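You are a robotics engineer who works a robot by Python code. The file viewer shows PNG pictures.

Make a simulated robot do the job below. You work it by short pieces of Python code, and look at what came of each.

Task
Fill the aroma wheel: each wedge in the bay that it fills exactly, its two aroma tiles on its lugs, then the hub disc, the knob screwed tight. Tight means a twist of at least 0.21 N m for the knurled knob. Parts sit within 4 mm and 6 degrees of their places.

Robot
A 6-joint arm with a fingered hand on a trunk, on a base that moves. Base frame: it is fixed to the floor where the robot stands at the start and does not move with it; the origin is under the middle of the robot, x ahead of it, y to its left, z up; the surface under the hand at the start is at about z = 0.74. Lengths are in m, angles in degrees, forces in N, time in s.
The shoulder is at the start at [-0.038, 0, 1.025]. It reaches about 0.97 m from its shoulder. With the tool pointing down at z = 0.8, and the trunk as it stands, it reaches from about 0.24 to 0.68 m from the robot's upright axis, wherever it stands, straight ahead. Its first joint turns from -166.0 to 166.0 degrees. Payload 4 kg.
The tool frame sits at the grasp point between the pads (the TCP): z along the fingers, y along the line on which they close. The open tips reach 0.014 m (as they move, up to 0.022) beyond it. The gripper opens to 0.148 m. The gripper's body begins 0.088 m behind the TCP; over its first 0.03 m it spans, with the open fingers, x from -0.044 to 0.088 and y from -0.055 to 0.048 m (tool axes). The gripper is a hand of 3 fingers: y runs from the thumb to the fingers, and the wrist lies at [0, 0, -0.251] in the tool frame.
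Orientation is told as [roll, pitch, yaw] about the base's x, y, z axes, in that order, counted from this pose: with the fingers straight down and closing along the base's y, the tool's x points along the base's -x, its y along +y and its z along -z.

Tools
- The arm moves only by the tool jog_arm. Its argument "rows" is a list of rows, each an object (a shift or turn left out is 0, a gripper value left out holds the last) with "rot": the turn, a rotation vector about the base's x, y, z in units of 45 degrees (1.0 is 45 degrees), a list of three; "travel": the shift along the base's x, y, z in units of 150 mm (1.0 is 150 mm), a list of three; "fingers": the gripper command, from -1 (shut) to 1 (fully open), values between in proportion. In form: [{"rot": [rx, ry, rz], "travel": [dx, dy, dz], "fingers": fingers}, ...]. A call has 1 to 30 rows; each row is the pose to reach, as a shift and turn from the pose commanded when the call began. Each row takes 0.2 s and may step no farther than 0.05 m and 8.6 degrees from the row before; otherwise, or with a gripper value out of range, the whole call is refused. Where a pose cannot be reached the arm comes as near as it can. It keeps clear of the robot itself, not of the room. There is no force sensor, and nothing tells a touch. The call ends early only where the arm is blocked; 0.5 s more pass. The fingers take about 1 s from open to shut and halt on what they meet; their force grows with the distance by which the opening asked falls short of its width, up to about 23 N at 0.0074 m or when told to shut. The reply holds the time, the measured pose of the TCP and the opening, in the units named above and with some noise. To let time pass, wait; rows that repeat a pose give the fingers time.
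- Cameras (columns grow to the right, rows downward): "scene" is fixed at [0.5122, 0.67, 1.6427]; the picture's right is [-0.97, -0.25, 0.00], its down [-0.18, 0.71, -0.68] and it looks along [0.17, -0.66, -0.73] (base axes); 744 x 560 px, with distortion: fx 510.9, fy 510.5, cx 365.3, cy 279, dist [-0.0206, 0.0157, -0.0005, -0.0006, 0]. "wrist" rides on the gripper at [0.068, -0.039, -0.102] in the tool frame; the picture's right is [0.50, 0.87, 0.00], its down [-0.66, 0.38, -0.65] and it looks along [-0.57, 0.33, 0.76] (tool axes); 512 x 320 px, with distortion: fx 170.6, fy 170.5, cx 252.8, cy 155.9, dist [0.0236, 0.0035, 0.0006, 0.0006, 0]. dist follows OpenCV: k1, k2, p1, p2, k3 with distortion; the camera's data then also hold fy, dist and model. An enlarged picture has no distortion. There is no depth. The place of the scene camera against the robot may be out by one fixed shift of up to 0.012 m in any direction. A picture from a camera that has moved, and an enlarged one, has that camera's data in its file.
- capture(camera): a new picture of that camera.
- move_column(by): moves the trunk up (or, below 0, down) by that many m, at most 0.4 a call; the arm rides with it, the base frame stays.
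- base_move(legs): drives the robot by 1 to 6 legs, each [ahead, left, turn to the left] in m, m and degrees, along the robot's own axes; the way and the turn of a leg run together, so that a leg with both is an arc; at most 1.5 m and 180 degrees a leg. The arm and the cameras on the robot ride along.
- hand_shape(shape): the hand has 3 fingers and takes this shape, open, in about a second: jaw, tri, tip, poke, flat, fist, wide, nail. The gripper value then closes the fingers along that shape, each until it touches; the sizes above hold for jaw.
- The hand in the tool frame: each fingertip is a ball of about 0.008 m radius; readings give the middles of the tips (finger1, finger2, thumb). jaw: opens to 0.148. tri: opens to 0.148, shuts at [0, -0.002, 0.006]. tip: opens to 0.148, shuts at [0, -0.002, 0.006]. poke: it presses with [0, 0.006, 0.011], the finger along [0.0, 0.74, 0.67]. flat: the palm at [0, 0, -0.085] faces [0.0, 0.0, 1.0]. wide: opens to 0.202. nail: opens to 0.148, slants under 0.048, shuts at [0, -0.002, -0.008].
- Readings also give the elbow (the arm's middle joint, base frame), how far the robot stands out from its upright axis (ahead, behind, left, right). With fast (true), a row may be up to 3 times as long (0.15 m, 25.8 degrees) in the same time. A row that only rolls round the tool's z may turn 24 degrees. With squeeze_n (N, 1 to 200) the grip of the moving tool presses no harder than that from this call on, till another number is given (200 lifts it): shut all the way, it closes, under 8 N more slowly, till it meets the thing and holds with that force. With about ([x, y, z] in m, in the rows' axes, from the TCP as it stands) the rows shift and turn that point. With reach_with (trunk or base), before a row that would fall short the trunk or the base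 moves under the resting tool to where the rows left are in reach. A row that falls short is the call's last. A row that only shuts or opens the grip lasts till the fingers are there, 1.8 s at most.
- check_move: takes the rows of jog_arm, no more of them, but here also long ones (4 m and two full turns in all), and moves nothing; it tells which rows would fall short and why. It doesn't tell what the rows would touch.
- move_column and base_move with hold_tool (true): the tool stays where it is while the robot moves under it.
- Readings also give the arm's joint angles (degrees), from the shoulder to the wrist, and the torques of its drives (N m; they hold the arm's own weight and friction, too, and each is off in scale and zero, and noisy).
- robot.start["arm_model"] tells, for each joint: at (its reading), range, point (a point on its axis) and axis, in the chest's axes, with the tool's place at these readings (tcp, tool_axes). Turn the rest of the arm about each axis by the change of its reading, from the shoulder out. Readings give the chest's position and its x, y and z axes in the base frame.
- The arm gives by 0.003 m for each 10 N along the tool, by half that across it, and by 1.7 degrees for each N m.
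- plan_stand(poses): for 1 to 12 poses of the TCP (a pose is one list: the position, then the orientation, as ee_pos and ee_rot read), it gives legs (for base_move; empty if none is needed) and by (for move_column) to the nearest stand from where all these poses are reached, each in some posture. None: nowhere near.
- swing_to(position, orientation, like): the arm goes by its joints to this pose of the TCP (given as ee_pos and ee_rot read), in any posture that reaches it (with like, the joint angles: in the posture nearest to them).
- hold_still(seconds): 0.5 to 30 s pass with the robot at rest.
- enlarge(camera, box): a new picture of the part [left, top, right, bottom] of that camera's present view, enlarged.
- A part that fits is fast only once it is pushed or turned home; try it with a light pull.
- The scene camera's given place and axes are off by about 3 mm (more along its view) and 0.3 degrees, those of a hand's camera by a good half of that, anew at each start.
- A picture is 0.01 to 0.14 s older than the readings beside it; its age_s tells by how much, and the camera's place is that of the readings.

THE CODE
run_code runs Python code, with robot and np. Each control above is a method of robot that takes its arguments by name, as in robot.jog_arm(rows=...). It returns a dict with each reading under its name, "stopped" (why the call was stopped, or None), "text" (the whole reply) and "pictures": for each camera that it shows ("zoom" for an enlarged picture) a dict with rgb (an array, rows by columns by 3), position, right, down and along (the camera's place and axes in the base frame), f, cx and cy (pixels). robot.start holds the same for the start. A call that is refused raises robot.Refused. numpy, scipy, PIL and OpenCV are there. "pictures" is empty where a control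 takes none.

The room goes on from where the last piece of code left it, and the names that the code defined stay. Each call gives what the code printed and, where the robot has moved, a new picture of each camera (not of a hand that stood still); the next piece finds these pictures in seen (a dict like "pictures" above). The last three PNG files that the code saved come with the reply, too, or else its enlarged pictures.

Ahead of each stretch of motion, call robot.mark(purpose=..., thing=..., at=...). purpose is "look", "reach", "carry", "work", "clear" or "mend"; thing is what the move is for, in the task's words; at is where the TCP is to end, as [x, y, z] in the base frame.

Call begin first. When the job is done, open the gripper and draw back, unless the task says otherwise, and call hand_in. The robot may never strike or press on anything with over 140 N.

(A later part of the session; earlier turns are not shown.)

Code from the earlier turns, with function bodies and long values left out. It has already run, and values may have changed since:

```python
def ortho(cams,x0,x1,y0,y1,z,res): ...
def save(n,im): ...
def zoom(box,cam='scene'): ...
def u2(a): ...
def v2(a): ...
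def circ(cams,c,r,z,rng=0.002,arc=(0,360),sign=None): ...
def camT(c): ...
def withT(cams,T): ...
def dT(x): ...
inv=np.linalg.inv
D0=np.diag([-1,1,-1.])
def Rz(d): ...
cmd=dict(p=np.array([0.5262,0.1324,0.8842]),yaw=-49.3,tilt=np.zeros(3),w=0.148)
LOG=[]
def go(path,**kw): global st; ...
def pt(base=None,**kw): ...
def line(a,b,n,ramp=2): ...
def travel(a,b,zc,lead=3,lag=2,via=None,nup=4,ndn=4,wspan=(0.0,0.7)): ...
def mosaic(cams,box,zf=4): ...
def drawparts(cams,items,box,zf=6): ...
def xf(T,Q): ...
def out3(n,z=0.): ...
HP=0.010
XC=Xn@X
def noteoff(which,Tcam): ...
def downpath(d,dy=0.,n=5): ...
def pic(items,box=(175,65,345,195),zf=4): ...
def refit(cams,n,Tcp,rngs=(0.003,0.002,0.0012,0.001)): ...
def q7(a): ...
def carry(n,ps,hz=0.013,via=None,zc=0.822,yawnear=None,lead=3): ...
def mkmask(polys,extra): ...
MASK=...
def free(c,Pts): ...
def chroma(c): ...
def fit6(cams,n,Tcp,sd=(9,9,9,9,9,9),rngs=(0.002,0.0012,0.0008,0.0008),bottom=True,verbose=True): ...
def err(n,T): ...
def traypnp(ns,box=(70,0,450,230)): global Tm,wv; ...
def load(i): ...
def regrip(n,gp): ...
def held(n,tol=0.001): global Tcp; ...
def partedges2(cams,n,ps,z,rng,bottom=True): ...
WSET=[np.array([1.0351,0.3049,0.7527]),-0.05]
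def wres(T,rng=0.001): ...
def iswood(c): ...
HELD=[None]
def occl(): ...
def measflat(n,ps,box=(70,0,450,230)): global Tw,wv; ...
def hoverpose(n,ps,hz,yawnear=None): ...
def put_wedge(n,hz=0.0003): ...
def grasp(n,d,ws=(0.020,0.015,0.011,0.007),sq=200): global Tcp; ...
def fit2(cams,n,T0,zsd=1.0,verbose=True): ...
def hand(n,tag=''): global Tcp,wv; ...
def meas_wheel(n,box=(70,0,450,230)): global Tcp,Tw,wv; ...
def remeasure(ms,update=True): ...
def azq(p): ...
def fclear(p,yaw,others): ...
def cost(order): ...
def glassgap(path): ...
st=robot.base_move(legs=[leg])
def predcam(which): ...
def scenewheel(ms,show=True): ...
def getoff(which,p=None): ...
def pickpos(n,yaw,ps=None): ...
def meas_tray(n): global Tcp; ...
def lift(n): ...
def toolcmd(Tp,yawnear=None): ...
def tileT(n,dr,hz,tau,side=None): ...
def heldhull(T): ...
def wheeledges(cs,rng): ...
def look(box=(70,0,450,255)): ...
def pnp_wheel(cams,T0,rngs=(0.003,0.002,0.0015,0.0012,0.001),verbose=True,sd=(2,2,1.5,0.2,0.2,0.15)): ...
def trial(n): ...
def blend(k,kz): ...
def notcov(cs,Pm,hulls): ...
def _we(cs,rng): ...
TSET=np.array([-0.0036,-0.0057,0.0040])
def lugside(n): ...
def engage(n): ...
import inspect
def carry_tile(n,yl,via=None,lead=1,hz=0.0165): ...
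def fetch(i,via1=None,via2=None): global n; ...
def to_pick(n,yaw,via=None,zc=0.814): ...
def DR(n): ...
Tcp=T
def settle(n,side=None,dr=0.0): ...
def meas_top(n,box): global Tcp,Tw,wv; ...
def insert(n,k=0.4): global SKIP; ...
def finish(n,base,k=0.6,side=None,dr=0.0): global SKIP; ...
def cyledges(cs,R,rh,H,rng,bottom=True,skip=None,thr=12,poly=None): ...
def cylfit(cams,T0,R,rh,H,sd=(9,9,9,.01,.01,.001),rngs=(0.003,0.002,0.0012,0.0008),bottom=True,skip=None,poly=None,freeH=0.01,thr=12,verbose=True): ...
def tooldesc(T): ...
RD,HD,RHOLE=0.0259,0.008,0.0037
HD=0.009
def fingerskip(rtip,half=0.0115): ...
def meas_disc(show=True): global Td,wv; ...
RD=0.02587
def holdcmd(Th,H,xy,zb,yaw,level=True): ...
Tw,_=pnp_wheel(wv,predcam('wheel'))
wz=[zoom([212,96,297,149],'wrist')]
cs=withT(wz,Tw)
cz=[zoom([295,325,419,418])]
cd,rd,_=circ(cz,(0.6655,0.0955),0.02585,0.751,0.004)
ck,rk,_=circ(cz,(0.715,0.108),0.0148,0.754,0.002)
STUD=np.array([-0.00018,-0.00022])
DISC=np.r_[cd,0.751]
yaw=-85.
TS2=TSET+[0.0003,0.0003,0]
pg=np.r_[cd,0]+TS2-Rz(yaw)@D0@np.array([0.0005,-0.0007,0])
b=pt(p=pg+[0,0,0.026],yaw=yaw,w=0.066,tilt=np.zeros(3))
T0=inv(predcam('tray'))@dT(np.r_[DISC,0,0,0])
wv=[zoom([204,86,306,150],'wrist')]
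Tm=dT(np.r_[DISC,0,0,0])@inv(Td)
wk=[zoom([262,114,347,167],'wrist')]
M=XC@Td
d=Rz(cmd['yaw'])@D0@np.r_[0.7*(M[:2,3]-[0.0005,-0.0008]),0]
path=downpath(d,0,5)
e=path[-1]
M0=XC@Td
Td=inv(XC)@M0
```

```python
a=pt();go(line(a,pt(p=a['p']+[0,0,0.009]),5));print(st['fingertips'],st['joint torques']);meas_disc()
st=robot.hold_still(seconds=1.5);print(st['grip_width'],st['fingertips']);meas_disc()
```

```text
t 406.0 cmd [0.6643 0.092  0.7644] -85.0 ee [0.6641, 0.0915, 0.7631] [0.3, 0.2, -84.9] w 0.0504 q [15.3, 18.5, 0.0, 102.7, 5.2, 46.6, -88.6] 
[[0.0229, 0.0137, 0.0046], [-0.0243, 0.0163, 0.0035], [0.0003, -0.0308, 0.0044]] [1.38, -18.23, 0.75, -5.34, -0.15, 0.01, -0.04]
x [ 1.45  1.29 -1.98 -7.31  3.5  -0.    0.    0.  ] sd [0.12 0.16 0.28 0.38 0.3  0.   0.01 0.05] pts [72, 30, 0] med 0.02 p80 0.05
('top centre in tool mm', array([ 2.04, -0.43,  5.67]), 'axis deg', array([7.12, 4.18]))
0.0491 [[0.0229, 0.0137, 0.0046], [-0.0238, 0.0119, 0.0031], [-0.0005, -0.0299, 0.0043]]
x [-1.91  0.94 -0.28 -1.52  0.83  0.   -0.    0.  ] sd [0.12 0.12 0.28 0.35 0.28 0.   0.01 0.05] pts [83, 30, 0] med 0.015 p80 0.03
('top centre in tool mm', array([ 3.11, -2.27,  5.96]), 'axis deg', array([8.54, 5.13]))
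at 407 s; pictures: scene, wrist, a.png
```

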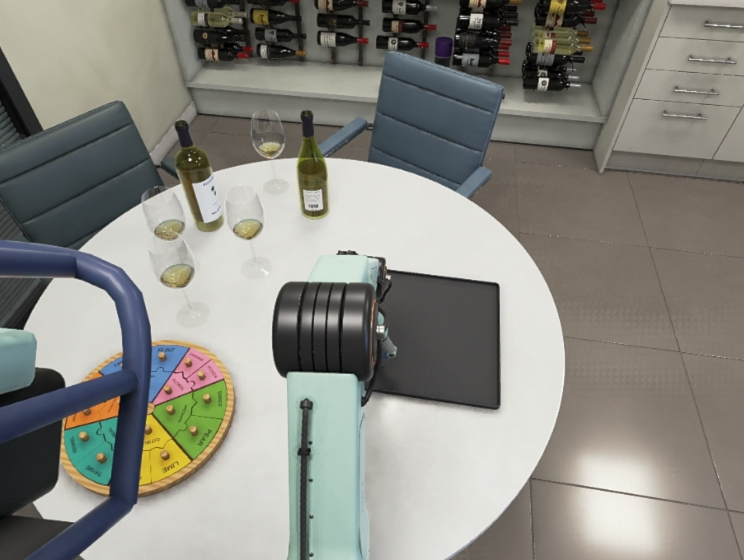

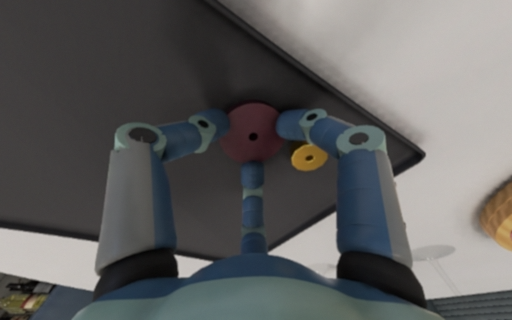

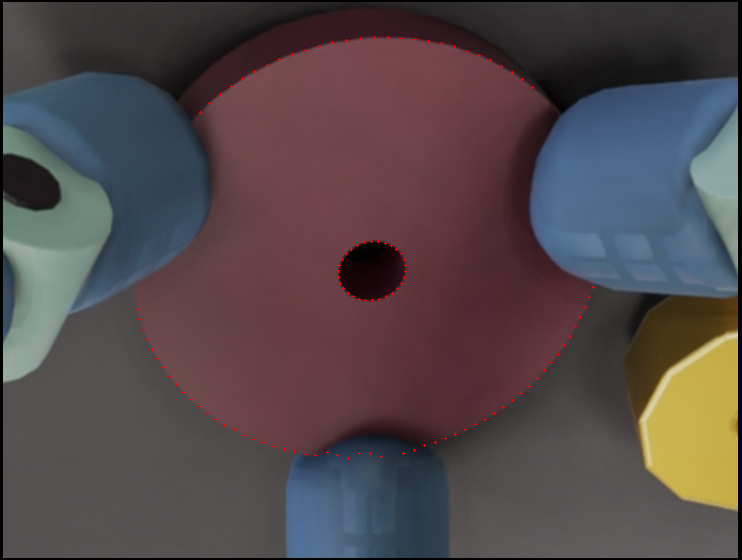

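```python
wv=[zoom([200,98,306,164],'wrist'),zoom([200,125,306,191],'wrist'),zoom([170,95,255,148],'wrist'),zoom([262,95,347,148],'wrist')]
def ballsil(c,r):
    c=xf(inv(XC),np.array(c));d=c/np.linalg.norm(c);u=np.cross(d,[0,1,0]);u/=np.linalg.norm(u);v=np.cross(d,u);a=np.linspace(0,2*np.pi,50)
    return c+r*(np.cos(a)[:,None]*u+np.sin(a)[:,None]*v)
pic([ballsil(t,0.008) for t in st['fingertips']],(175,95,340,191),6)
z=zoom([345,310,425,370]);save('b.png',z['rgb'])
print(XC.round(4));print(robot.start['text'][:3000])
```

```text
[[ 0.5003 -0.6526 -0.5691  0.0679]
 [ 0.8659  0.379   0.3266 -0.0396]
 [ 0.0026 -0.6562  0.7546 -0.1025]
 [ 0.      0.      0.      1.    ]]
time: 0.0
ee_pos: [0.3057, -0.1607, 0.9846]
ee_rot: [0.0, 0.0, 0.0]
grip_width: 0.1479
shape: jaw
fingertips: [[0.0712, 0.0403, 0.006], [-0.0709, 0.041, 0.0058], [0.0002, -0.0816, 0.0059]]
joint angles: [28.0, -4.6, 0.0, 118.5, 6.1, 56.7, -121.0]
joint torques: [1.31, -10.04, 0.71, -6.11, -0.09, 0.02, -0.08]
elbow: [0.0398, -0.0021, 1.395]
trunk travel left (down, up): [-0.175, 0.142]
robot x, y, heading: [-0.0013, -0.0009, -0.3]
stands out: [0.389, 0.313, 0.353, 0.26]
chest position: [-0.068, 0.0004, 1.0301]
chest axes: [[0.9823, 0.0, -0.1875], [0.0, 1.0, 0.0], [0.1875, 0.0, 0.9823]]
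at 407 s; pictures: a.png, b.png
```

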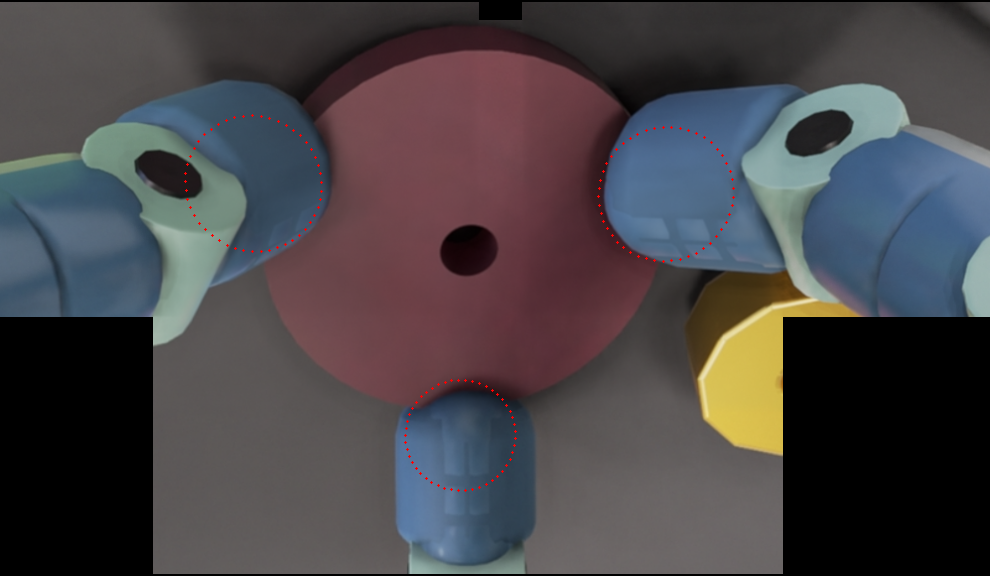

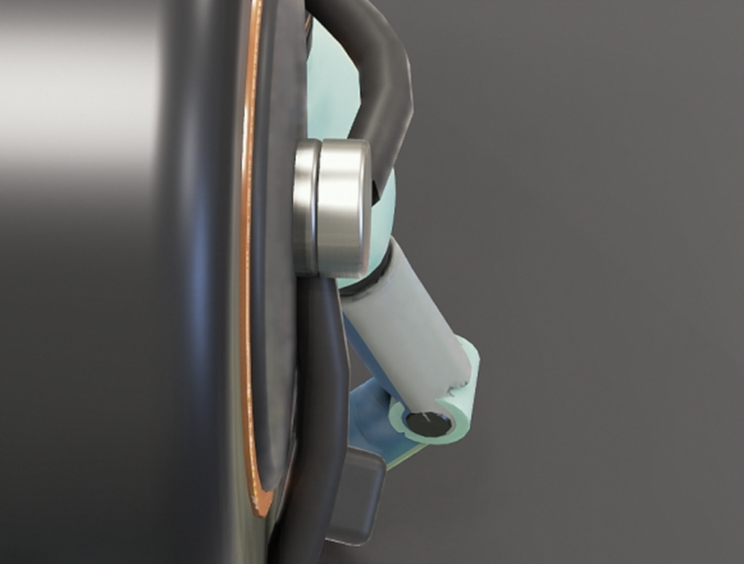

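```python
a=pt();d=Rz(cmd['yaw'])@D0@np.array([0.0014,-0.0015,0]);d[2]=0.7587-a['p'][2]
robot.mark(purpose='mend',thing='hub disc',at=(a['p']+d).tolist())
go([pt(a,w=0.064),pt(a,w=0.064,p=a['p']+d*0.15),pt(a,w=0.064,p=a['p']+d*[0.7,0.7,0.5]),pt(a,w=0.064,p=a['p']+d*[1,1,0.85]),pt(a,w=0.064,p=a['p']+d)]);print(st['fingertips'],st['joint torques'])
M0=np.eye(4);M0[:3,:3]=D0@Rz(0);M0[:3,3]=[0.0005,-0.0008,0.0043];Td=inv(XC)@M0
wv=[zoom([200,98,306,164],'wrist'),zoom([200,125,306,191],'wrist'),zoom([160,90,245,143],'wrist'),zoom([272,90,357,143],'wrist')]
Td=cylfit(wv,Td,RD,RHOLE,HD,sd=(9,9,9,2,2,.001),bottom=False,rngs=(0.005,0.003,0.002,0.0012,0.0008));print(tooldesc(Td))
pic([ballsil(t,0.008) for t in st['fingertips']]+[xf(Td,cylfit.last[0])],(170,90,345,191),6)
```

```text
t 409.3 cmd [0.6627 0.0933 0.7587] -85.0 ee [0.6618, 0.0925, 0.7579] [0.5, 0.3, -84.8] w 0.0636 q [15.4, 18.8, 0.0, 103.1, 5.3, 45.9, -89.0] 
[[0.0344, 0.0201, 0.0059], [-0.0335, 0.0198, 0.0062], [0.0004, -0.0398, 0.0061]] [1.39, -15.71, 0.47, -3.73, -0.11, 0.02, -0.14]
x [-0.23 -1.13 -1.23 -0.27 -0.31  0.    0.   -0.  ] sd [0.1  0.06 0.17 0.2  0.2  0.   0.01 0.05] pts [120, 30, 0] med 0.014 p80 0.03
('top centre in tool mm', array([ 0.73, -1.93,  5.53]), 'axis deg', array([0.31, 0.27]))
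at 409 s; pictures: scene, wrist, a.png
```

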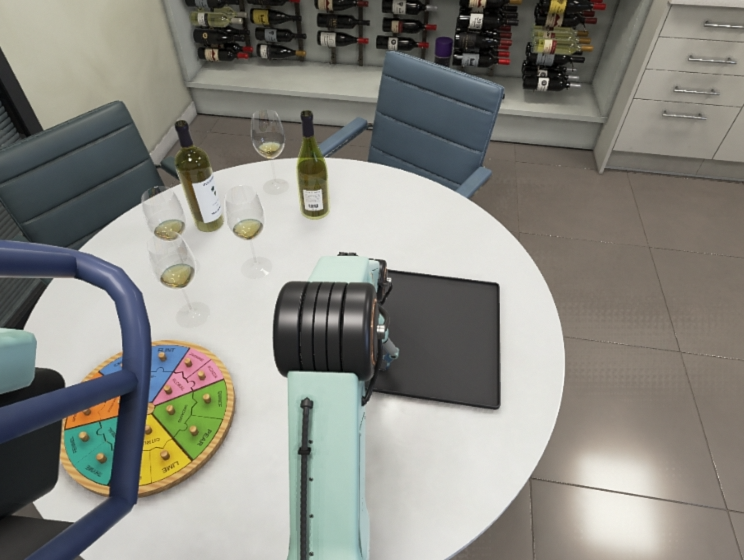

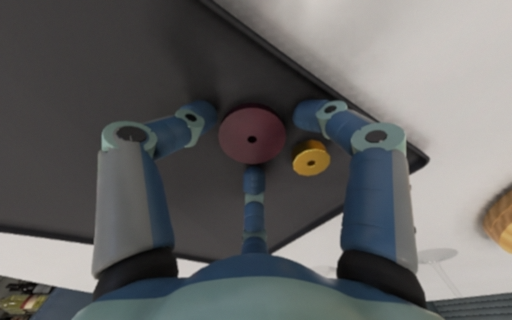

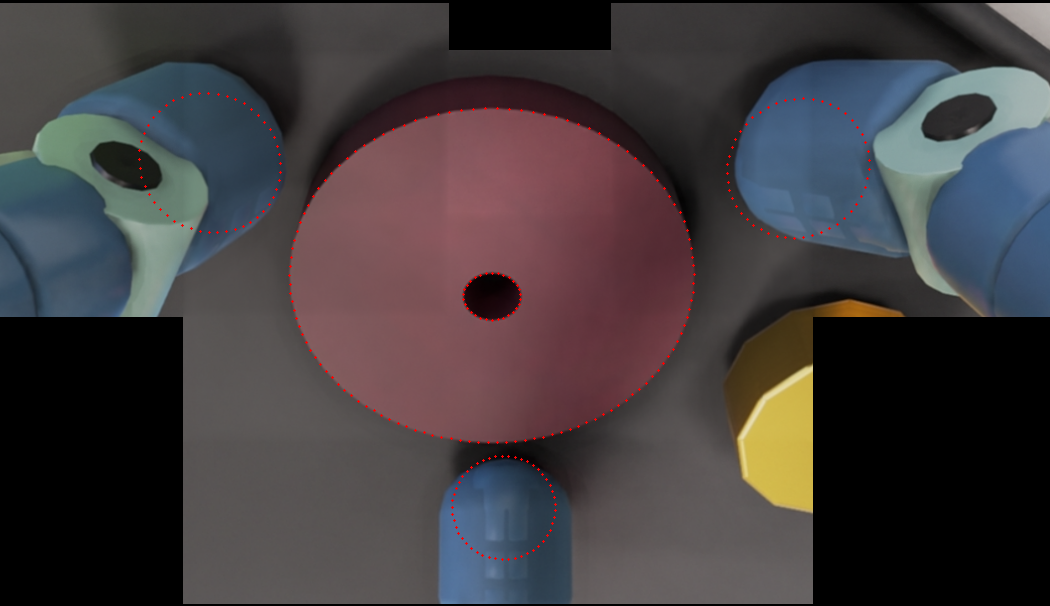

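```python
a=pt();go([pt(a,w=0.059),pt(a,w=0.0545),pt(a,w=0.050),pt(a,w=0.046)],squeeze_n=4);print(st['fingertips'],st['joint torques'])
meas_disc(False);pic([ballsil(t,0.008) for t in st['fingertips']]+[xf(Td,cylfit.last[0])],(200,98,306,178),7)
```

```text
t 410.5 cmd [0.6627 0.0933 0.7587] -85.0 ee [0.662, 0.0924, 0.757] [0.2, 0.2, -84.8] w 0.0509 q [15.4, 18.8, 0.0, 103.1, 5.0, 45.8, -88.7] 
[[0.0274, 0.0166, 0.0054], [-0.0276, 0.0154, 0.0047], [0.0, -0.0328, 0.0047]] [0.7, -15.83, 0.67, -4.74, 0.03, 0.11, -0.03]
x [-0.22  1.02  0.59  0.17  0.01 -0.    0.   -0.01] sd [0.17 0.11 0.27 0.28 0.33 0.   0.01 0.05] pts [66, 30, 0] med 0.015 p80 0.03
('top centre in tool mm', array([ 0.96, -0.9 ,  4.94]), 'axis deg', array([0.3 , 0.11]))
at 411 s; pictures: scene, wrist, a.png
```

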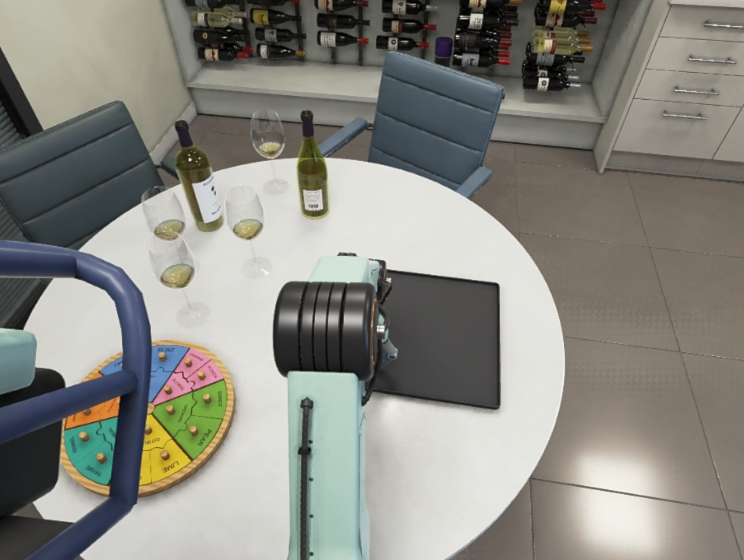

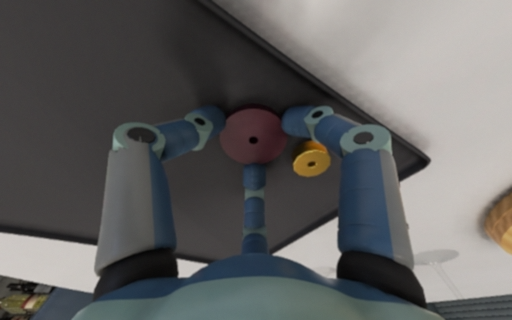

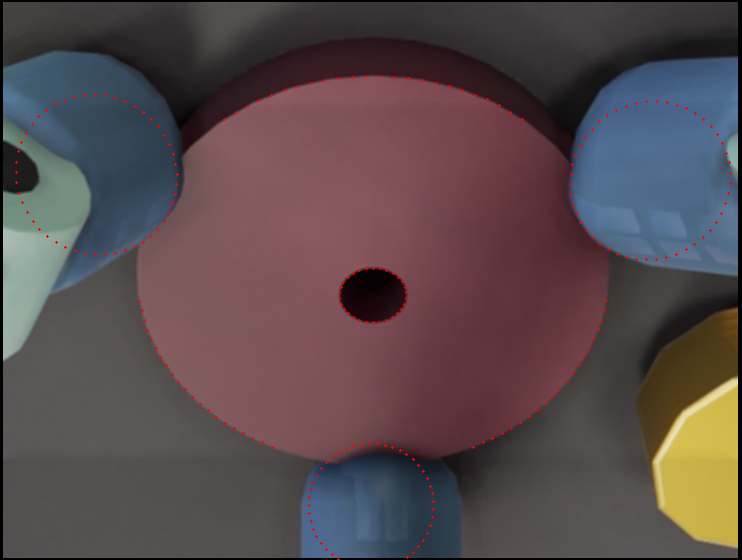

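```python
a=pt();go(line(a,pt(p=a['p']+[0,0,0.007]),5));print(st['fingertips'],st['joint torques']);meas_disc(False)
st=robot.hold_still(seconds=1.5);print(st['grip_width'],st['fingertips']);meas_disc()
```

```text
t 411.6 cmd [0.6627 0.0933 0.7657] -85.0 ee [0.6635, 0.0933, 0.7635] [0.3, 0.2, -84.8] w 0.0511 q [15.4, 18.3, 0.0, 103.0, 5.2, 46.4, -88.8] 
[[0.0274, 0.0166, 0.0054], [-0.0276, 0.0154, 0.0047], [0.0, -0.0328, 0.0047]] [2.09, -17.16, 0.36, -5.85, -0.03, 0.13, -0.09]
x [ 0.02  0.17  0.08 -0.23 -0.09 -0.    0.   -0.01] sd [0.17 0.11 0.27 0.28 0.33 0.   0.01 0.05] pts [66, 30, 0] med 0.013 p80 0.02
('top centre in tool mm', array([ 0.94, -0.73,  4.87]), 'axis deg', array([0.39, 0.34]))
0.0511 [[0.0274, 0.0166, 0.0054], [-0.0276, 0.0154, 0.0047], [0.0, -0.0328, 0.0047]]
x [ 0.   -0.    0.   -0.    0.01 -0.    0.   -0.01] sd [0.17 0.11 0.27 0.28 0.33 0.   0.01 0.05] pts [66, 30, 0] med 0.014 p80 0.02
('top centre in tool mm', array([ 0.94, -0.73,  4.87]), 'axis deg', array([0.38, 0.34]))
at 413 s; pictures: scene, wrist, a.png
```

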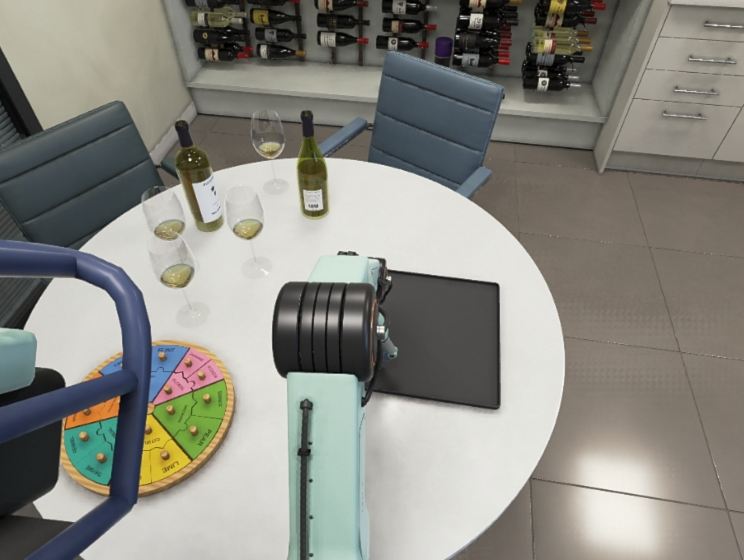

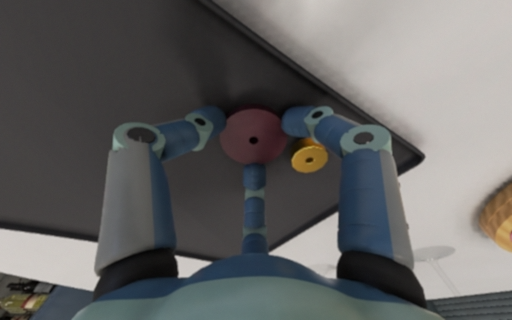

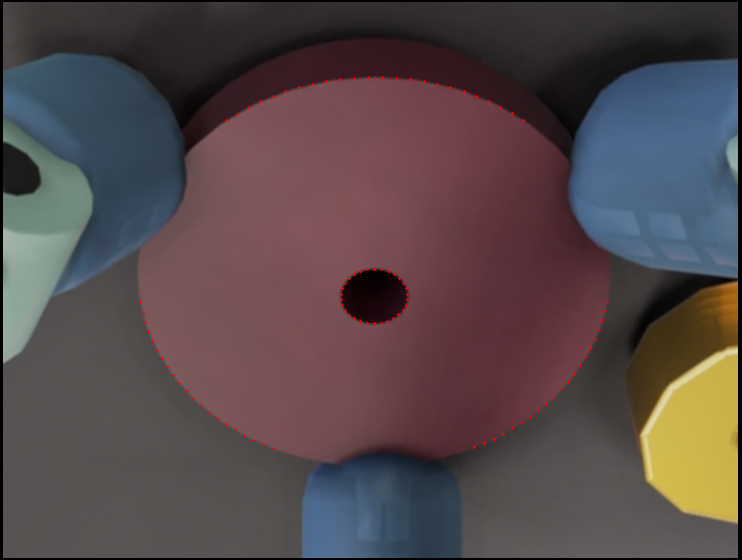

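```python
WSET[0]=np.array([1.0357,0.3044,0.7549]);WSET[1]=-0.2
b=holdcmd(Td,HD,STUD,0.0360,-55.6);path=travel(pt(),b,0.812,lead=3,lag=3,nup=6,ndn=5)
print(b,len(path),glassgap(path),q7(b));print(np.array([q['p'] for q in path]).round(4)[[2,3,4,5,-6,-5,-4,-3,-2,-1]])
robot.mark(purpose='carry',thing='hub disc',at=holdcmd(Td,HD,STUD,0.010,-55.6)['p'].tolist())
go(path);meas_disc(False)
HROUND=[None]
def heldhull(T):
    if HROUND[0] is not None:
        Th,R,H=HROUND[0];a=np.radians(np.arange(0,360,15.));return [xf(T@Th,np.vstack([(R+0.001)*u2(a),(R+0.001)*u2(a)-[0,0,H]]))]
    return [] if HELD[0] is None else [xf(T@Tcp,np.vstack([out3(HELD[0])[::3],out3(HELD[0],-HP)[::3]]))]
def meas_centre(Th,R,H):
    global wv,Tw
    HROUND[0]=None if Th is None else (Th,R,H);HELD[0]=None;wv=look((30,0,480,230));Tw,_=pnp_wheel(wv,predcam('wheel'));noteoff('wheel',Tw)
    if Th is not None:
        M=Tw@Th;print('underside centre mm',((xf(M,np.array([0,0,-H]))-np.r_[STUD,0])*1000).round(2),'axis',np.degrees(M[:2,2]).round(2))
    E=pnp_wheel.last[0];save('a.png',drawparts(wv,[xf(inv(Tw),E)],[30,0,480,230],2.4))
meas_centre(Td,RD,HD)
```

```text
{'p': array([1.03664895, 0.30377669, 0.80476506]), 'yaw': -55.6, 'tilt': array([ 0.50473618, -0.06447135,  0.        ]), 'w': np.float64(0.046)} 19 0.12296327834422062 -65.2831759415643
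[[0.6627 0.0933 0.7889]
 [0.67   0.0974 0.7999]
 [0.6895 0.1084 0.8087]
 [0.7213 0.1263 0.812 ]
 [1.0098 0.2886 0.812 ]
 [1.0293 0.2996 0.8113]
 [1.0366 0.3038 0.8095]
 [1.0366 0.3038 0.8073]
 [1.0366 0.3038 0.8054]
 [1.0366 0.3038 0.8048]]
t 417.2 cmd [1.0366 0.3038 0.8048] -55.6 ee [1.0367, 0.3054, 0.8034] [0.5, 0.5, -55.6] w 0.049 q [-36.4, 22.6, 0.0, 90.9, -8.4, 56.5, -59.0] 
x [ 0.15  0.17 -0.65  0.72  0.06 -0.    0.    0.03] sd [0.17 0.11 0.27 0.3  0.34 0.   0.01 0.05] pts [67, 30, 0] med 0.02 p80 0.04
('top centre in tool mm', array([ 0.79, -0.56,  5.52]), 'axis deg', array([ 0.32, -0.38]))
wheel [9, 88, 0, 0, 0, 0, 936] med 0.42 x [ 0.77  0.29  0.29  0.19 -0.01  0.09] sd [0.08 0.1  0.08]
wheel offset [1034.9  304.2  754.6] yaw -0.3 tilt [ 0.7  -0.07]
underside centre mm [ 1.08  0.33 35.64] axis [-0.57 -0.65]
at 417 s; pictures: scene, wrist, a.png
```

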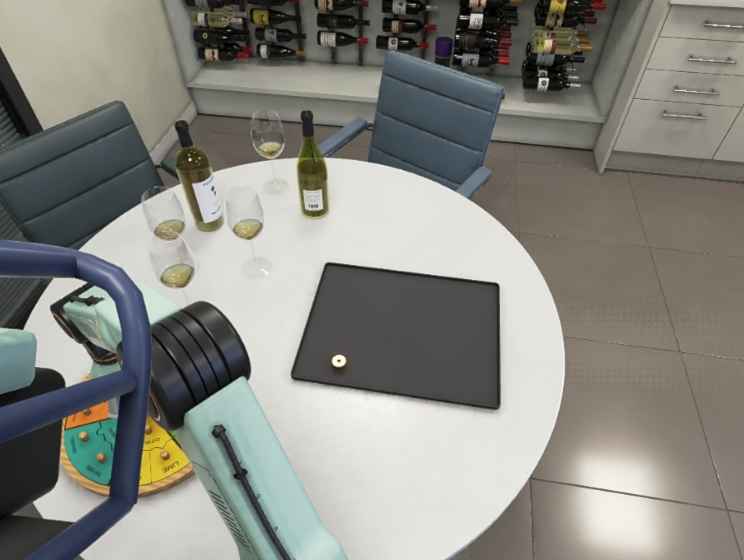

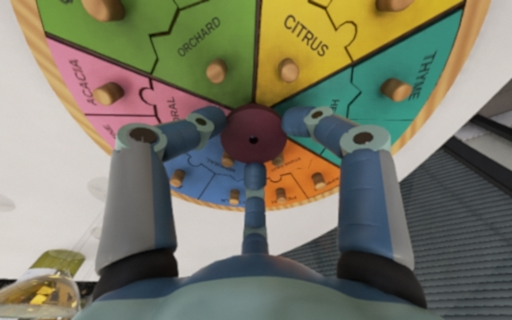

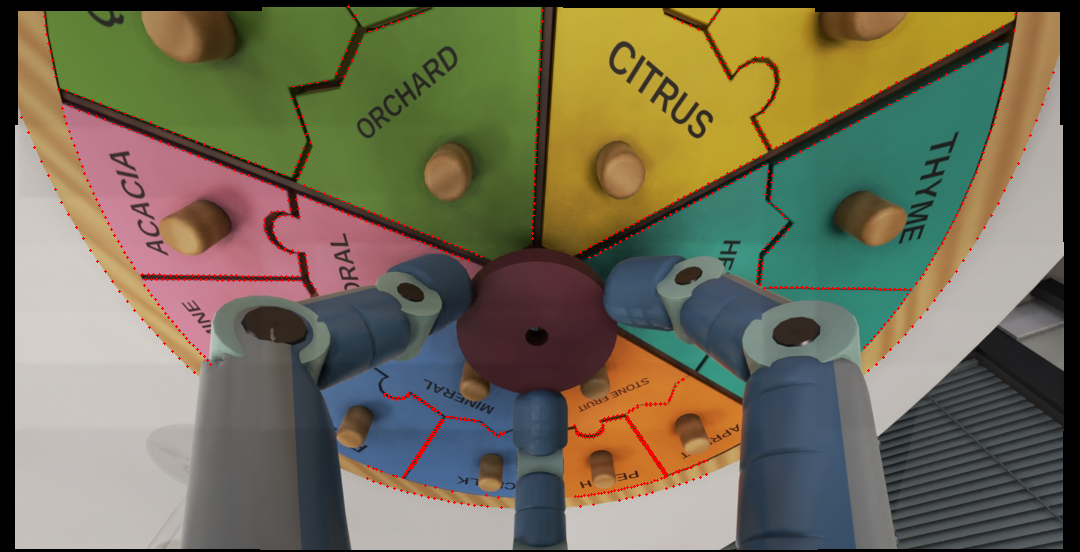

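```python
d=np.array([-0.0008,-0.00025,-0.0115]);a=pt()
go([pt(a,p=a['p']+d*[l,l,v]) for l,v in zip((0.8,1,1,1,1,1),(0.08,0.25,0.47,0.7,0.9,1))]);print(st['joint torques'])
meas_disc(False);meas_centre(Td,RD,HD);wz=[zoom([212,105,297,158],'wrist')];save('b.png',np.clip(mosaic(wz,[215,106,295,157],9)[0]*1.5,0,255).astype(np.uint8))
```

```text
t 418.6 cmd [1.0358 0.3035 0.7933] -55.6 ee [1.0353, 0.304, 0.7915] [0.5, 0.5, -55.6] w 0.0489 q [-36.1, 23.4, 0.0, 91.6, -8.5, 55.0, -59.0] 
[-1.84, -19.6, 0.61, -5.56, -0.03, -0.03, -0.08]
x [ 0.27  0.24  0.05  0.31  0.97 -0.    0.    0.02] sd [0.17 0.11 0.28 0.29 0.33 0.   0.01 0.05] pts [68, 30, 0] med 0.02 p80 0.04
('top centre in tool mm', array([ 0.51, -0.32,  5.46]), 'axis deg', array([-0.65, -0.69]))
wheel [7, 83, 0, 0, 0, 0, 933] med 0.43 x [ 0.84 -0.53 -0.31  0.2   0.01  0.08] sd [0.08 0.09 0.08]
wheel offset [1034.9  305.   755.2] yaw -0.28 tilt [ 0.7  -0.05]
underside centre mm [ 0.66 -0.67 23.59] axis [-0.25 -1.63]
at 419 s; pictures: scene, wrist, a.png, b.png
```

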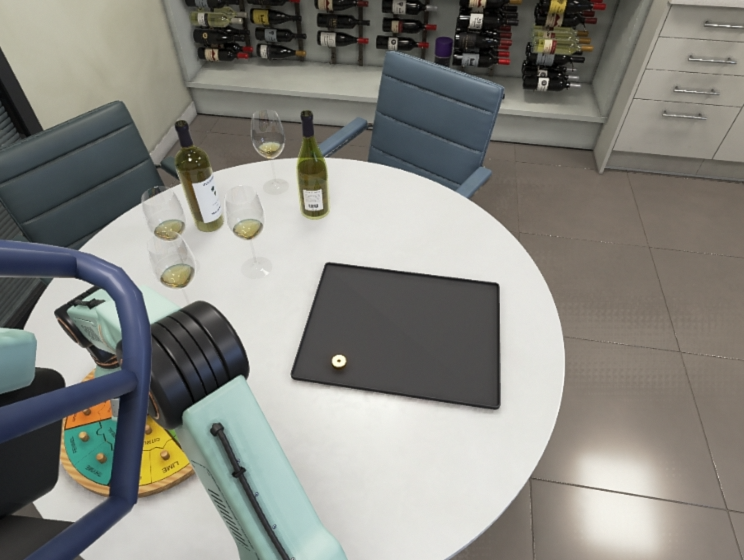

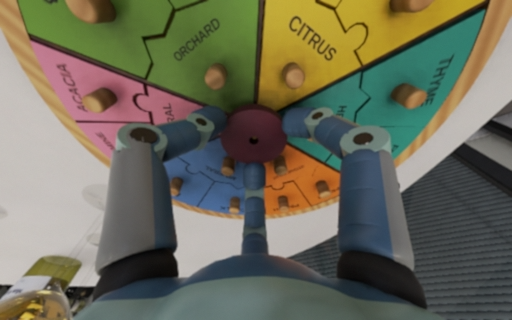

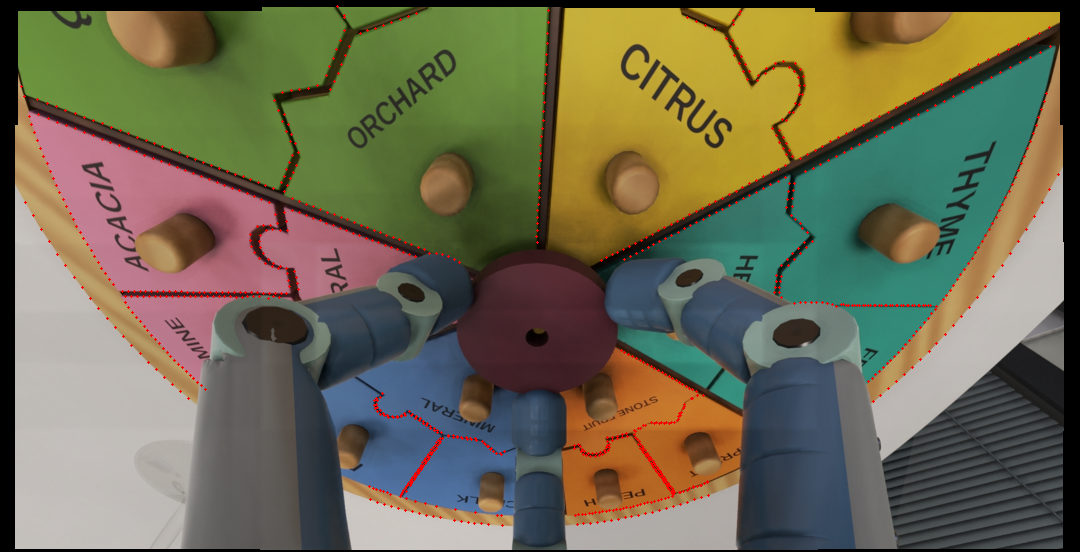

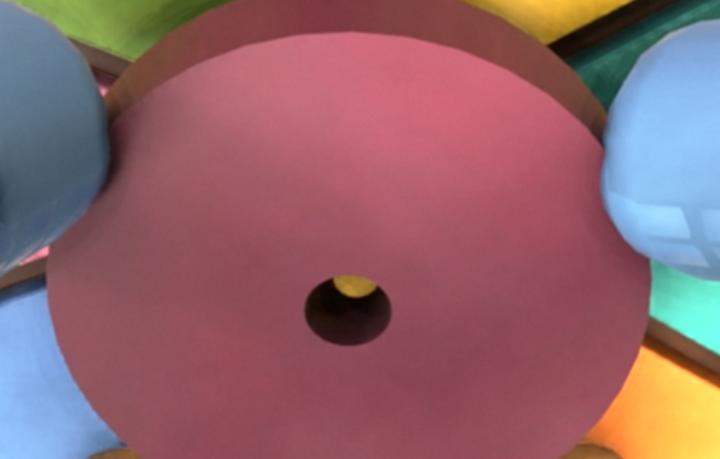

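```python
d=np.array([-0.0005,0.0006,-0.0134]);a=pt()
path=[pt(a,p=a['p']+d*[l,l,v]) for l,v in zip((0.7,1,1,1,1,1),(0.1,0.3,0.55,0.78,0.93,1))]
go(path+[pt(path[-1],w=0.062)]);print(st['joint torques'],st['fingertips'])
meas_disc(False);meas_centre(Td,RD,HD);wz=[zoom([212,105,297,158],'wrist')];save('b.png',np.clip(mosaic(wz,[215,106,295,157],9)[0]*1.3,0,255).astype(np.uint8))
```

```text
t 420.9 cmd [1.0353 0.3041 0.7799] -55.6 ee [1.0346, 0.3038, 0.7789] [0.5, 0.5, -55.6] w 0.0621 q [-35.9, 24.3, 0.0, 92.3, -8.7, 53.2, -59.0] 
[-1.62, -19.26, 0.29, -5.74, -0.06, 0.07, -0.13] [[0.0328, 0.0204, 0.0066], [-0.0328, 0.0186, 0.0058], [0.0006, -0.0393, 0.0064]]
x [-0.34 -0.   -0.79 -1.17 -1.15  0.    0.    0.  ] sd [0.18 0.12 0.29 0.31 0.35 0.   0.01 0.08] pts [67, 30, 0] med 0.032 p80 0.09
('top centre in tool mm', array([ 0.86, -0.31,  6.25]), 'axis deg', array([0.5 , 0.48]))
wheel [5, 66, 0, 0, 0, 0, 801] med 0.42 x [ 0.89 -1.17  0.26  0.17  0.01  0.08] sd [0.09 0.09 0.09]
wheel offset [1034.8  305.6  754.6] yaw -0.28 tilt [ 0.68 -0.06]
underside centre mm [-0.03 -0.66  9.99] axis [0.05 0.01]
at 421 s; pictures: scene, wrist, a.png, b.png
```

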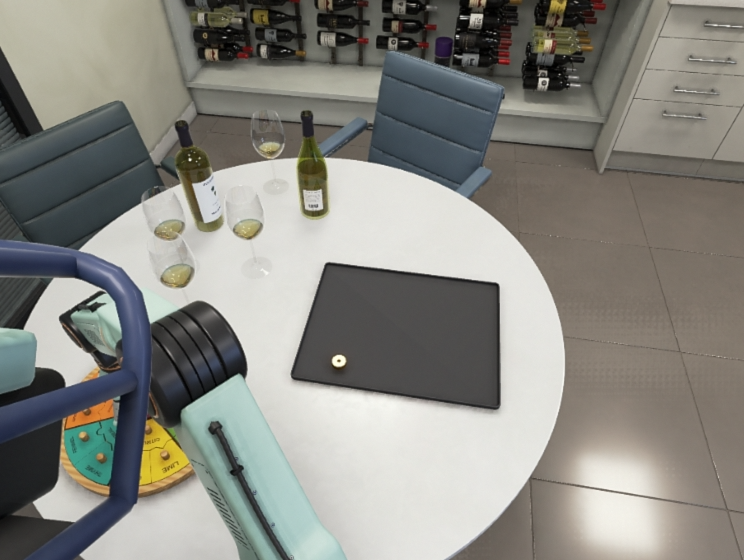

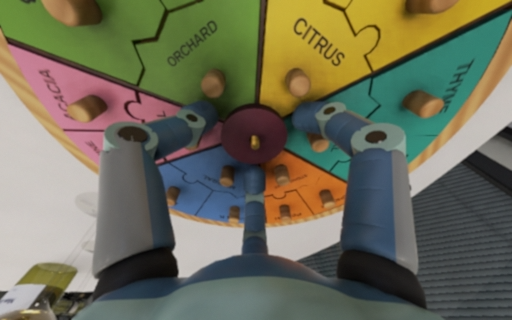

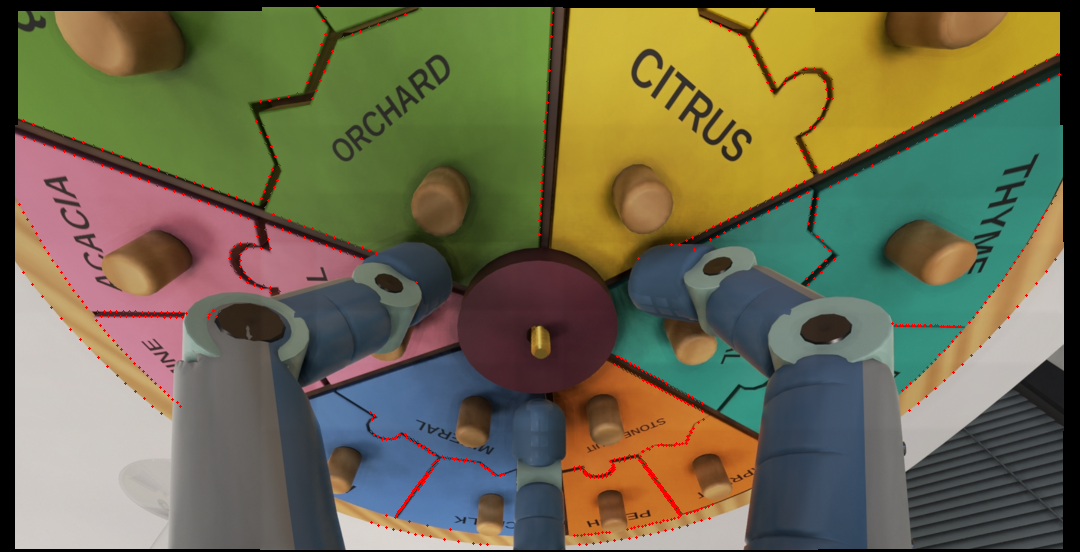

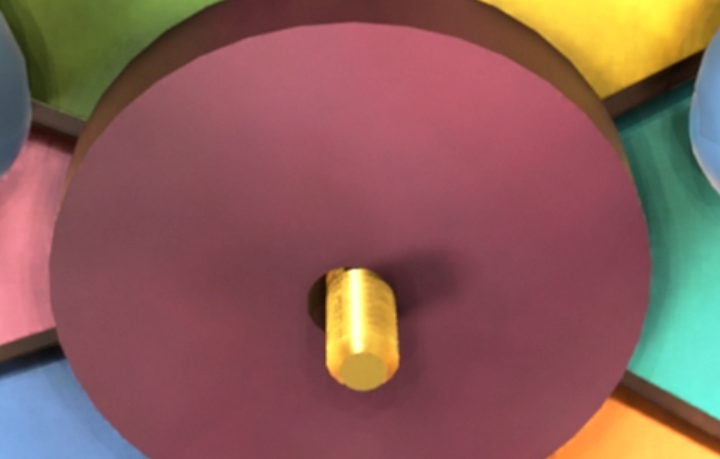

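```python
cs=withT(wz,Tw)
for z in (0.0285,0.0295,0.0305):
    c0=np.array([-0.0002,0.0])+(z-0.0295)*0.68*v2(np.radians(154));print('stud',z,circ(cs,c0,0.0021,z,0.0006,arc=(64,244)), circ(cs,c0,0.0021,z,0.0005))
# knob in the scene picture and in the wrist picture taken over the disc
cz=[zoom([300,335,400,410])]
c0=cz[0];Tc=camT(c0)
best=None
for pl in np.radians(np.arange(0,30,3.)):
    E,Pm,N,K=cyledges(withT(cz,inv(dT([0.71498,0.10816,0.754,0,0,0]))@Tc),0.015,0.0037,0.012,0.001,False,None,12,pl);e=((E-Pm)*N).sum(1)[K==0]*1000
    print(np.degrees(pl).round(0),e.mean().round(3),e.std().round(3))
csk=withT(wk,Tm)
for z in (0.752,0.753,0.754,0.755,0.756): print(z,'wrist',circ(csk,(0.715,0.108),0.0146,z,0.002,arc=(150,400))[:2],'scene',circ(cz,(0.715,0.108-(z-0.754)*-0.63),0.0146,z,0.002)[:2])
tq=np.array([[l[1]['joint angles'][6],l[1]['joint torques'][6]] for l in LOG if 'joint torques' in l[1]]);dq=np.r_[0,np.diff(tq[:,0])]
for nm,k in (('up',dq>15),('down',dq<-15),('none',abs(dq)<1)): print(nm,k.sum(),tq[k,1].mean().round(3),tq[k,1].std().round(3))
```

```text
stud 0.0285 (array([ 0.00032103, -0.00007948]), np.float64(0.0019710467958200333), np.float64(0.02153823423360038)) (array([ 0.00035451, -0.00008043]), np.float64(0.0019948712014000057), np.float64(0.019397111652330167))
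stud 0.0295 (array([-0.00039382,  0.00022847]), np.float64(0.0019511282348169518), np.float64(0.020704474070523584)) (array([-0.00035953,  0.00022317]), np.float64(0.001977421939002444), np.float64(0.020190537711462606))
stud 0.0305 (array([-0.0011085 ,  0.00053648]), np.float64(0.0019312681037104392), np.float64(0.019635532246950558)) (array([-0.0010708 ,  0.00052316]), np.float64(0.0019634992105948754), np.float64(0.023253032381319837))
0.0 -0.311 0.175
3.0 -0.355 0.141
6.0 -0.359 0.141
9.0 -0.327 0.179
12.0 -0.291 0.221
15.0 -0.247 0.242
18.0 -0.229 0.244
21.0 -0.224 0.241
24.0 -0.232 0.254
27.0 -0.262 0.223
0.752 wrist (array([0.71615266, 0.10671536]), np.float64(0.013374603279526207)) scene (array([0.71550395, 0.10696063]), np.float64(0.01428352041182868))
0.753 wrist (array([0.71721813, 0.10718561]), np.float64(0.013969713406121277)) scene (array([0.71527594, 0.10759262]), np.float64(0.014267702111418673))
0.754 wrist (array([0.71714765, 0.10890666]), np.float64(0.015091628121308874)) scene (array([0.71504738, 0.10822509]), np.float64(0.014251364483560073))
0.755 wrist (array([0.71645839, 0.10939196]), np.float64(0.01504413056256369)) scene (array([0.71481931, 0.10885733]), np.float64(0.014234936341629553))
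0.756 wrist (array([0.71573136, 0.10978   ]), np.float64(0.014928266670456238)) scene (array([0.71459122, 0.10948915]), np.float64(0.014218967773923823))
up 16 -0.092 0.025
down 22 -0.05 0.031
none 82 -0.07 0.03
at 421 s; pictures: 2377_zoom.png
```

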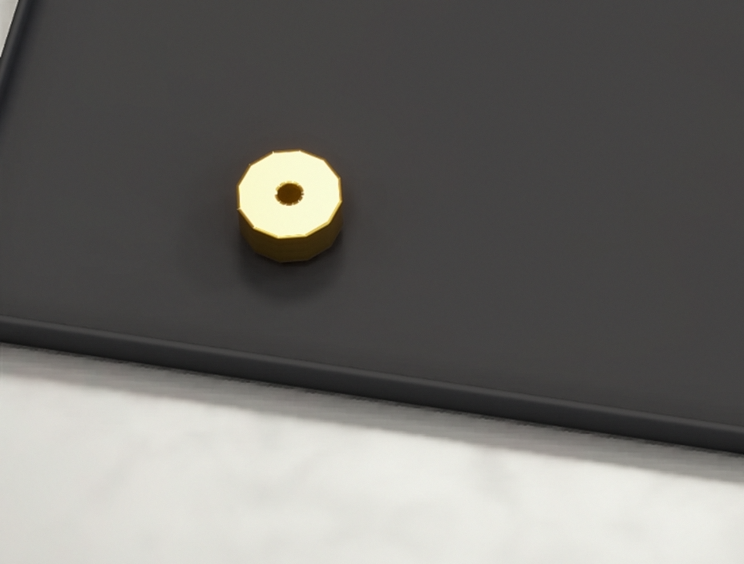

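```python
STUD=np.array([-0.0001,-0.00005]);ZSTUD=0.0292
KNOB=np.array([0.7148,0.1089,0.755]);yaw=-40.7
pg=np.r_[KNOB[:2],0]+TS2-Rz(yaw)@D0@np.array([0.0007,-0.0005,0]);pg[2]=0.7612
b=pt(p=pg+[0,0,0.026],yaw=yaw,w=0.044,tilt=np.zeros(3))
path=travel(pt(),b,0.810,lead=3,lag=2,nup=4,ndn=5,wspan=(0.1,0.8))
print(len(path),glassgap(path),q7(b));print(np.array([np.r_[q['p'],q['yaw'],q['w']] for q in path]).round(3)[[0,1,2,3,4,5,-5,-4,-3,-2,-1]])
robot.mark(purpose='reach',thing='knob',at=pg.tolist());HELD[0]=None;HROUND[0]=None
go(path);print(st['fingertips'])
T0=inv(predcam('tray'))@dT(np.r_[KNOB,0,0,np.radians(4.5)]);print(tooldesc(T0))
wv=[zoom([212,92,297,145],'wrist')]
RK,RKH,HK=0.015,0.0033,0.013
a=np.radians(np.arange(0,360,30.));pic([xf(T0,RK*u2(a)),xf(T0,RK*u2(a)-[0,0,HK])],(225,94,285,144),14)
```

```text
17 0.11976639430898524 -122.74162010483147
[[  1.035   0.304   0.784 -55.6     0.062]
 [  1.035   0.304   0.795 -55.6     0.062]
 [  1.035   0.304   0.806 -55.6     0.062]
 [  1.028   0.3     0.81  -55.276   0.062]
 [  1.01    0.288   0.81  -54.412   0.062]
 [  0.979   0.269   0.81  -53.009   0.06 ]
 [  0.738   0.119   0.808 -41.888   0.044]
 [  0.719   0.108   0.802 -41.024   0.044]
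 [  0.712   0.103   0.795 -40.7     0.044]
 [  0.712   0.103   0.789 -40.7     0.044]
 [  0.712   0.103   0.787 -40.7     0.044]]
t 424.7 cmd [0.7124 0.1034 0.7872] -40.7 ee [0.711, 0.1038, 0.7852] [0.4, 0.4, -40.9] w 0.0438 q [9.3, 16.3, 0.0, 101.4, 2.9, 49.9, -125.1] 
[[0.0256, 0.0146, 0.0056], [-0.0262, 0.0153, 0.0059], [-0.0003, -0.0301, 0.0052]]
('top centre in tool mm', array([ 0.74, -0.92, 28.2 ]), 'axis deg', array([0., 0.]))
at 425 s; pictures: scene, wrist, a.png
```

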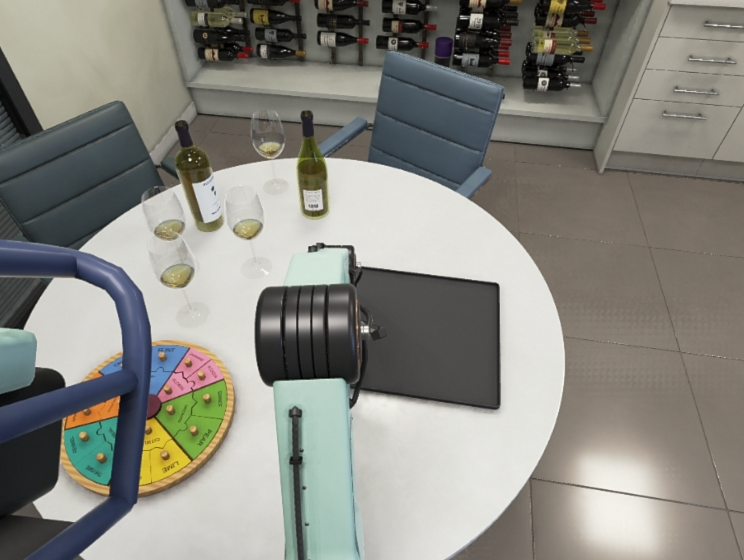

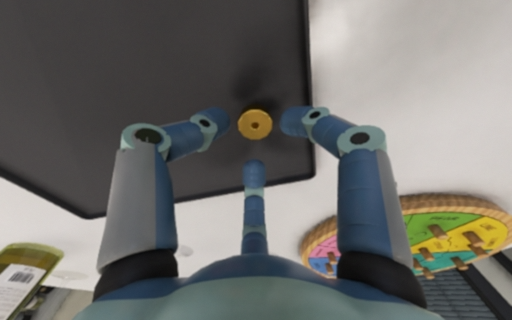

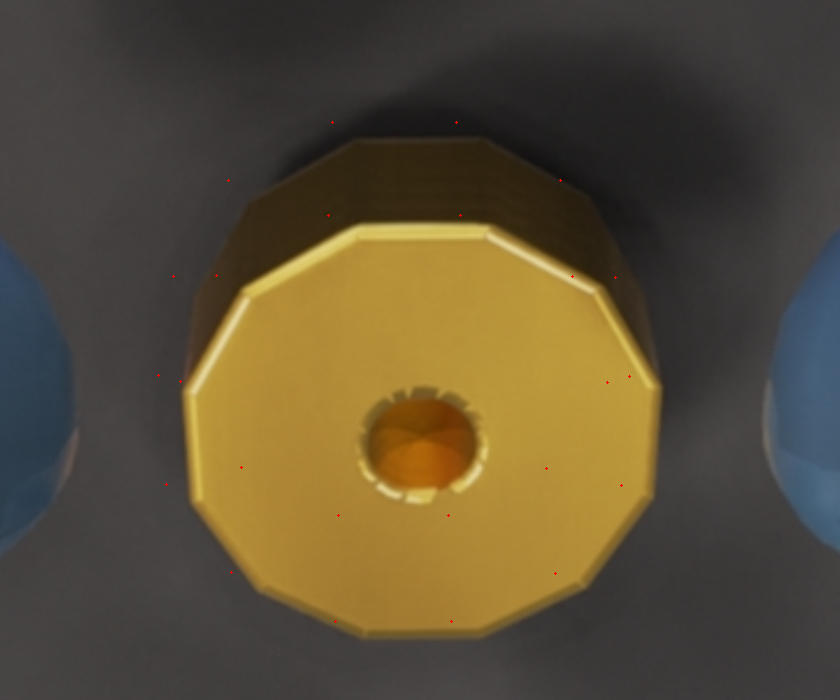

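```python
_ce=cyledges
def cyledges(cs,R,rh,H,rng,bottom=True,skip=None,thr=12,poly=None):
    E,Pm,N,K=_ce(cs,R,rh,H,rng,bottom,skip,thr,poly);k=(K!=1)|(poly is None)
    return E[k],Pm[k],N[k],K[k]
Tk=cylfit(wv,T0,RK,RKH,HK,sd=(9,9,9,.3,.3,9),bottom=False,poly=0.,rngs=(0.004,0.002,0.0012,0.0008));print(tooldesc(Tk))
Tk=cylfit(wv,Tk,RK,RKH,0.012,sd=(9,9,9,.3,.3,9),bottom=True,poly=0.,rngs=(0.0008,0.0006,0.0005),freeH=3,thr=3);print(tooldesc(Tk),np.degrees(np.arctan2((XC@Tk)[1,0],(XC@Tk)[0,0])))
pic([xf(Tk,cylfit.last[0])],(225,94,285,144),14)
cz=[zoom([118,385,188,437])];save('b.png',cz[0]['rgb'])
```

```text
x [ 0.31  1.66  2.15  0.06 -0.01  0.69  0.    0.  ] sd [0.24 0.08 0.38 0.27 0.28 1.3  0.01 0.5 ] pts [81, 0, 0] med 0.028 p80 0.14
('top centre in tool mm', array([ 1.69,  0.48, 26.05]), 'axis deg', array([-0.03, -0.05]))
x [ 0.01 -0.   -0.01  0.03  0.02  0.02  0.63  0.  ] sd [0.26 0.09 0.41 0.27 0.28 1.21 0.29 0.5 ] pts [81, 0, 19] med 0.022 p80 0.11
('top centre in tool mm', array([ 1.68,  0.48, 26.06]), 'axis deg', array([-0.06, -0.06])) 134.3364213515244
at 425 s; pictures: a.png, b.png
```

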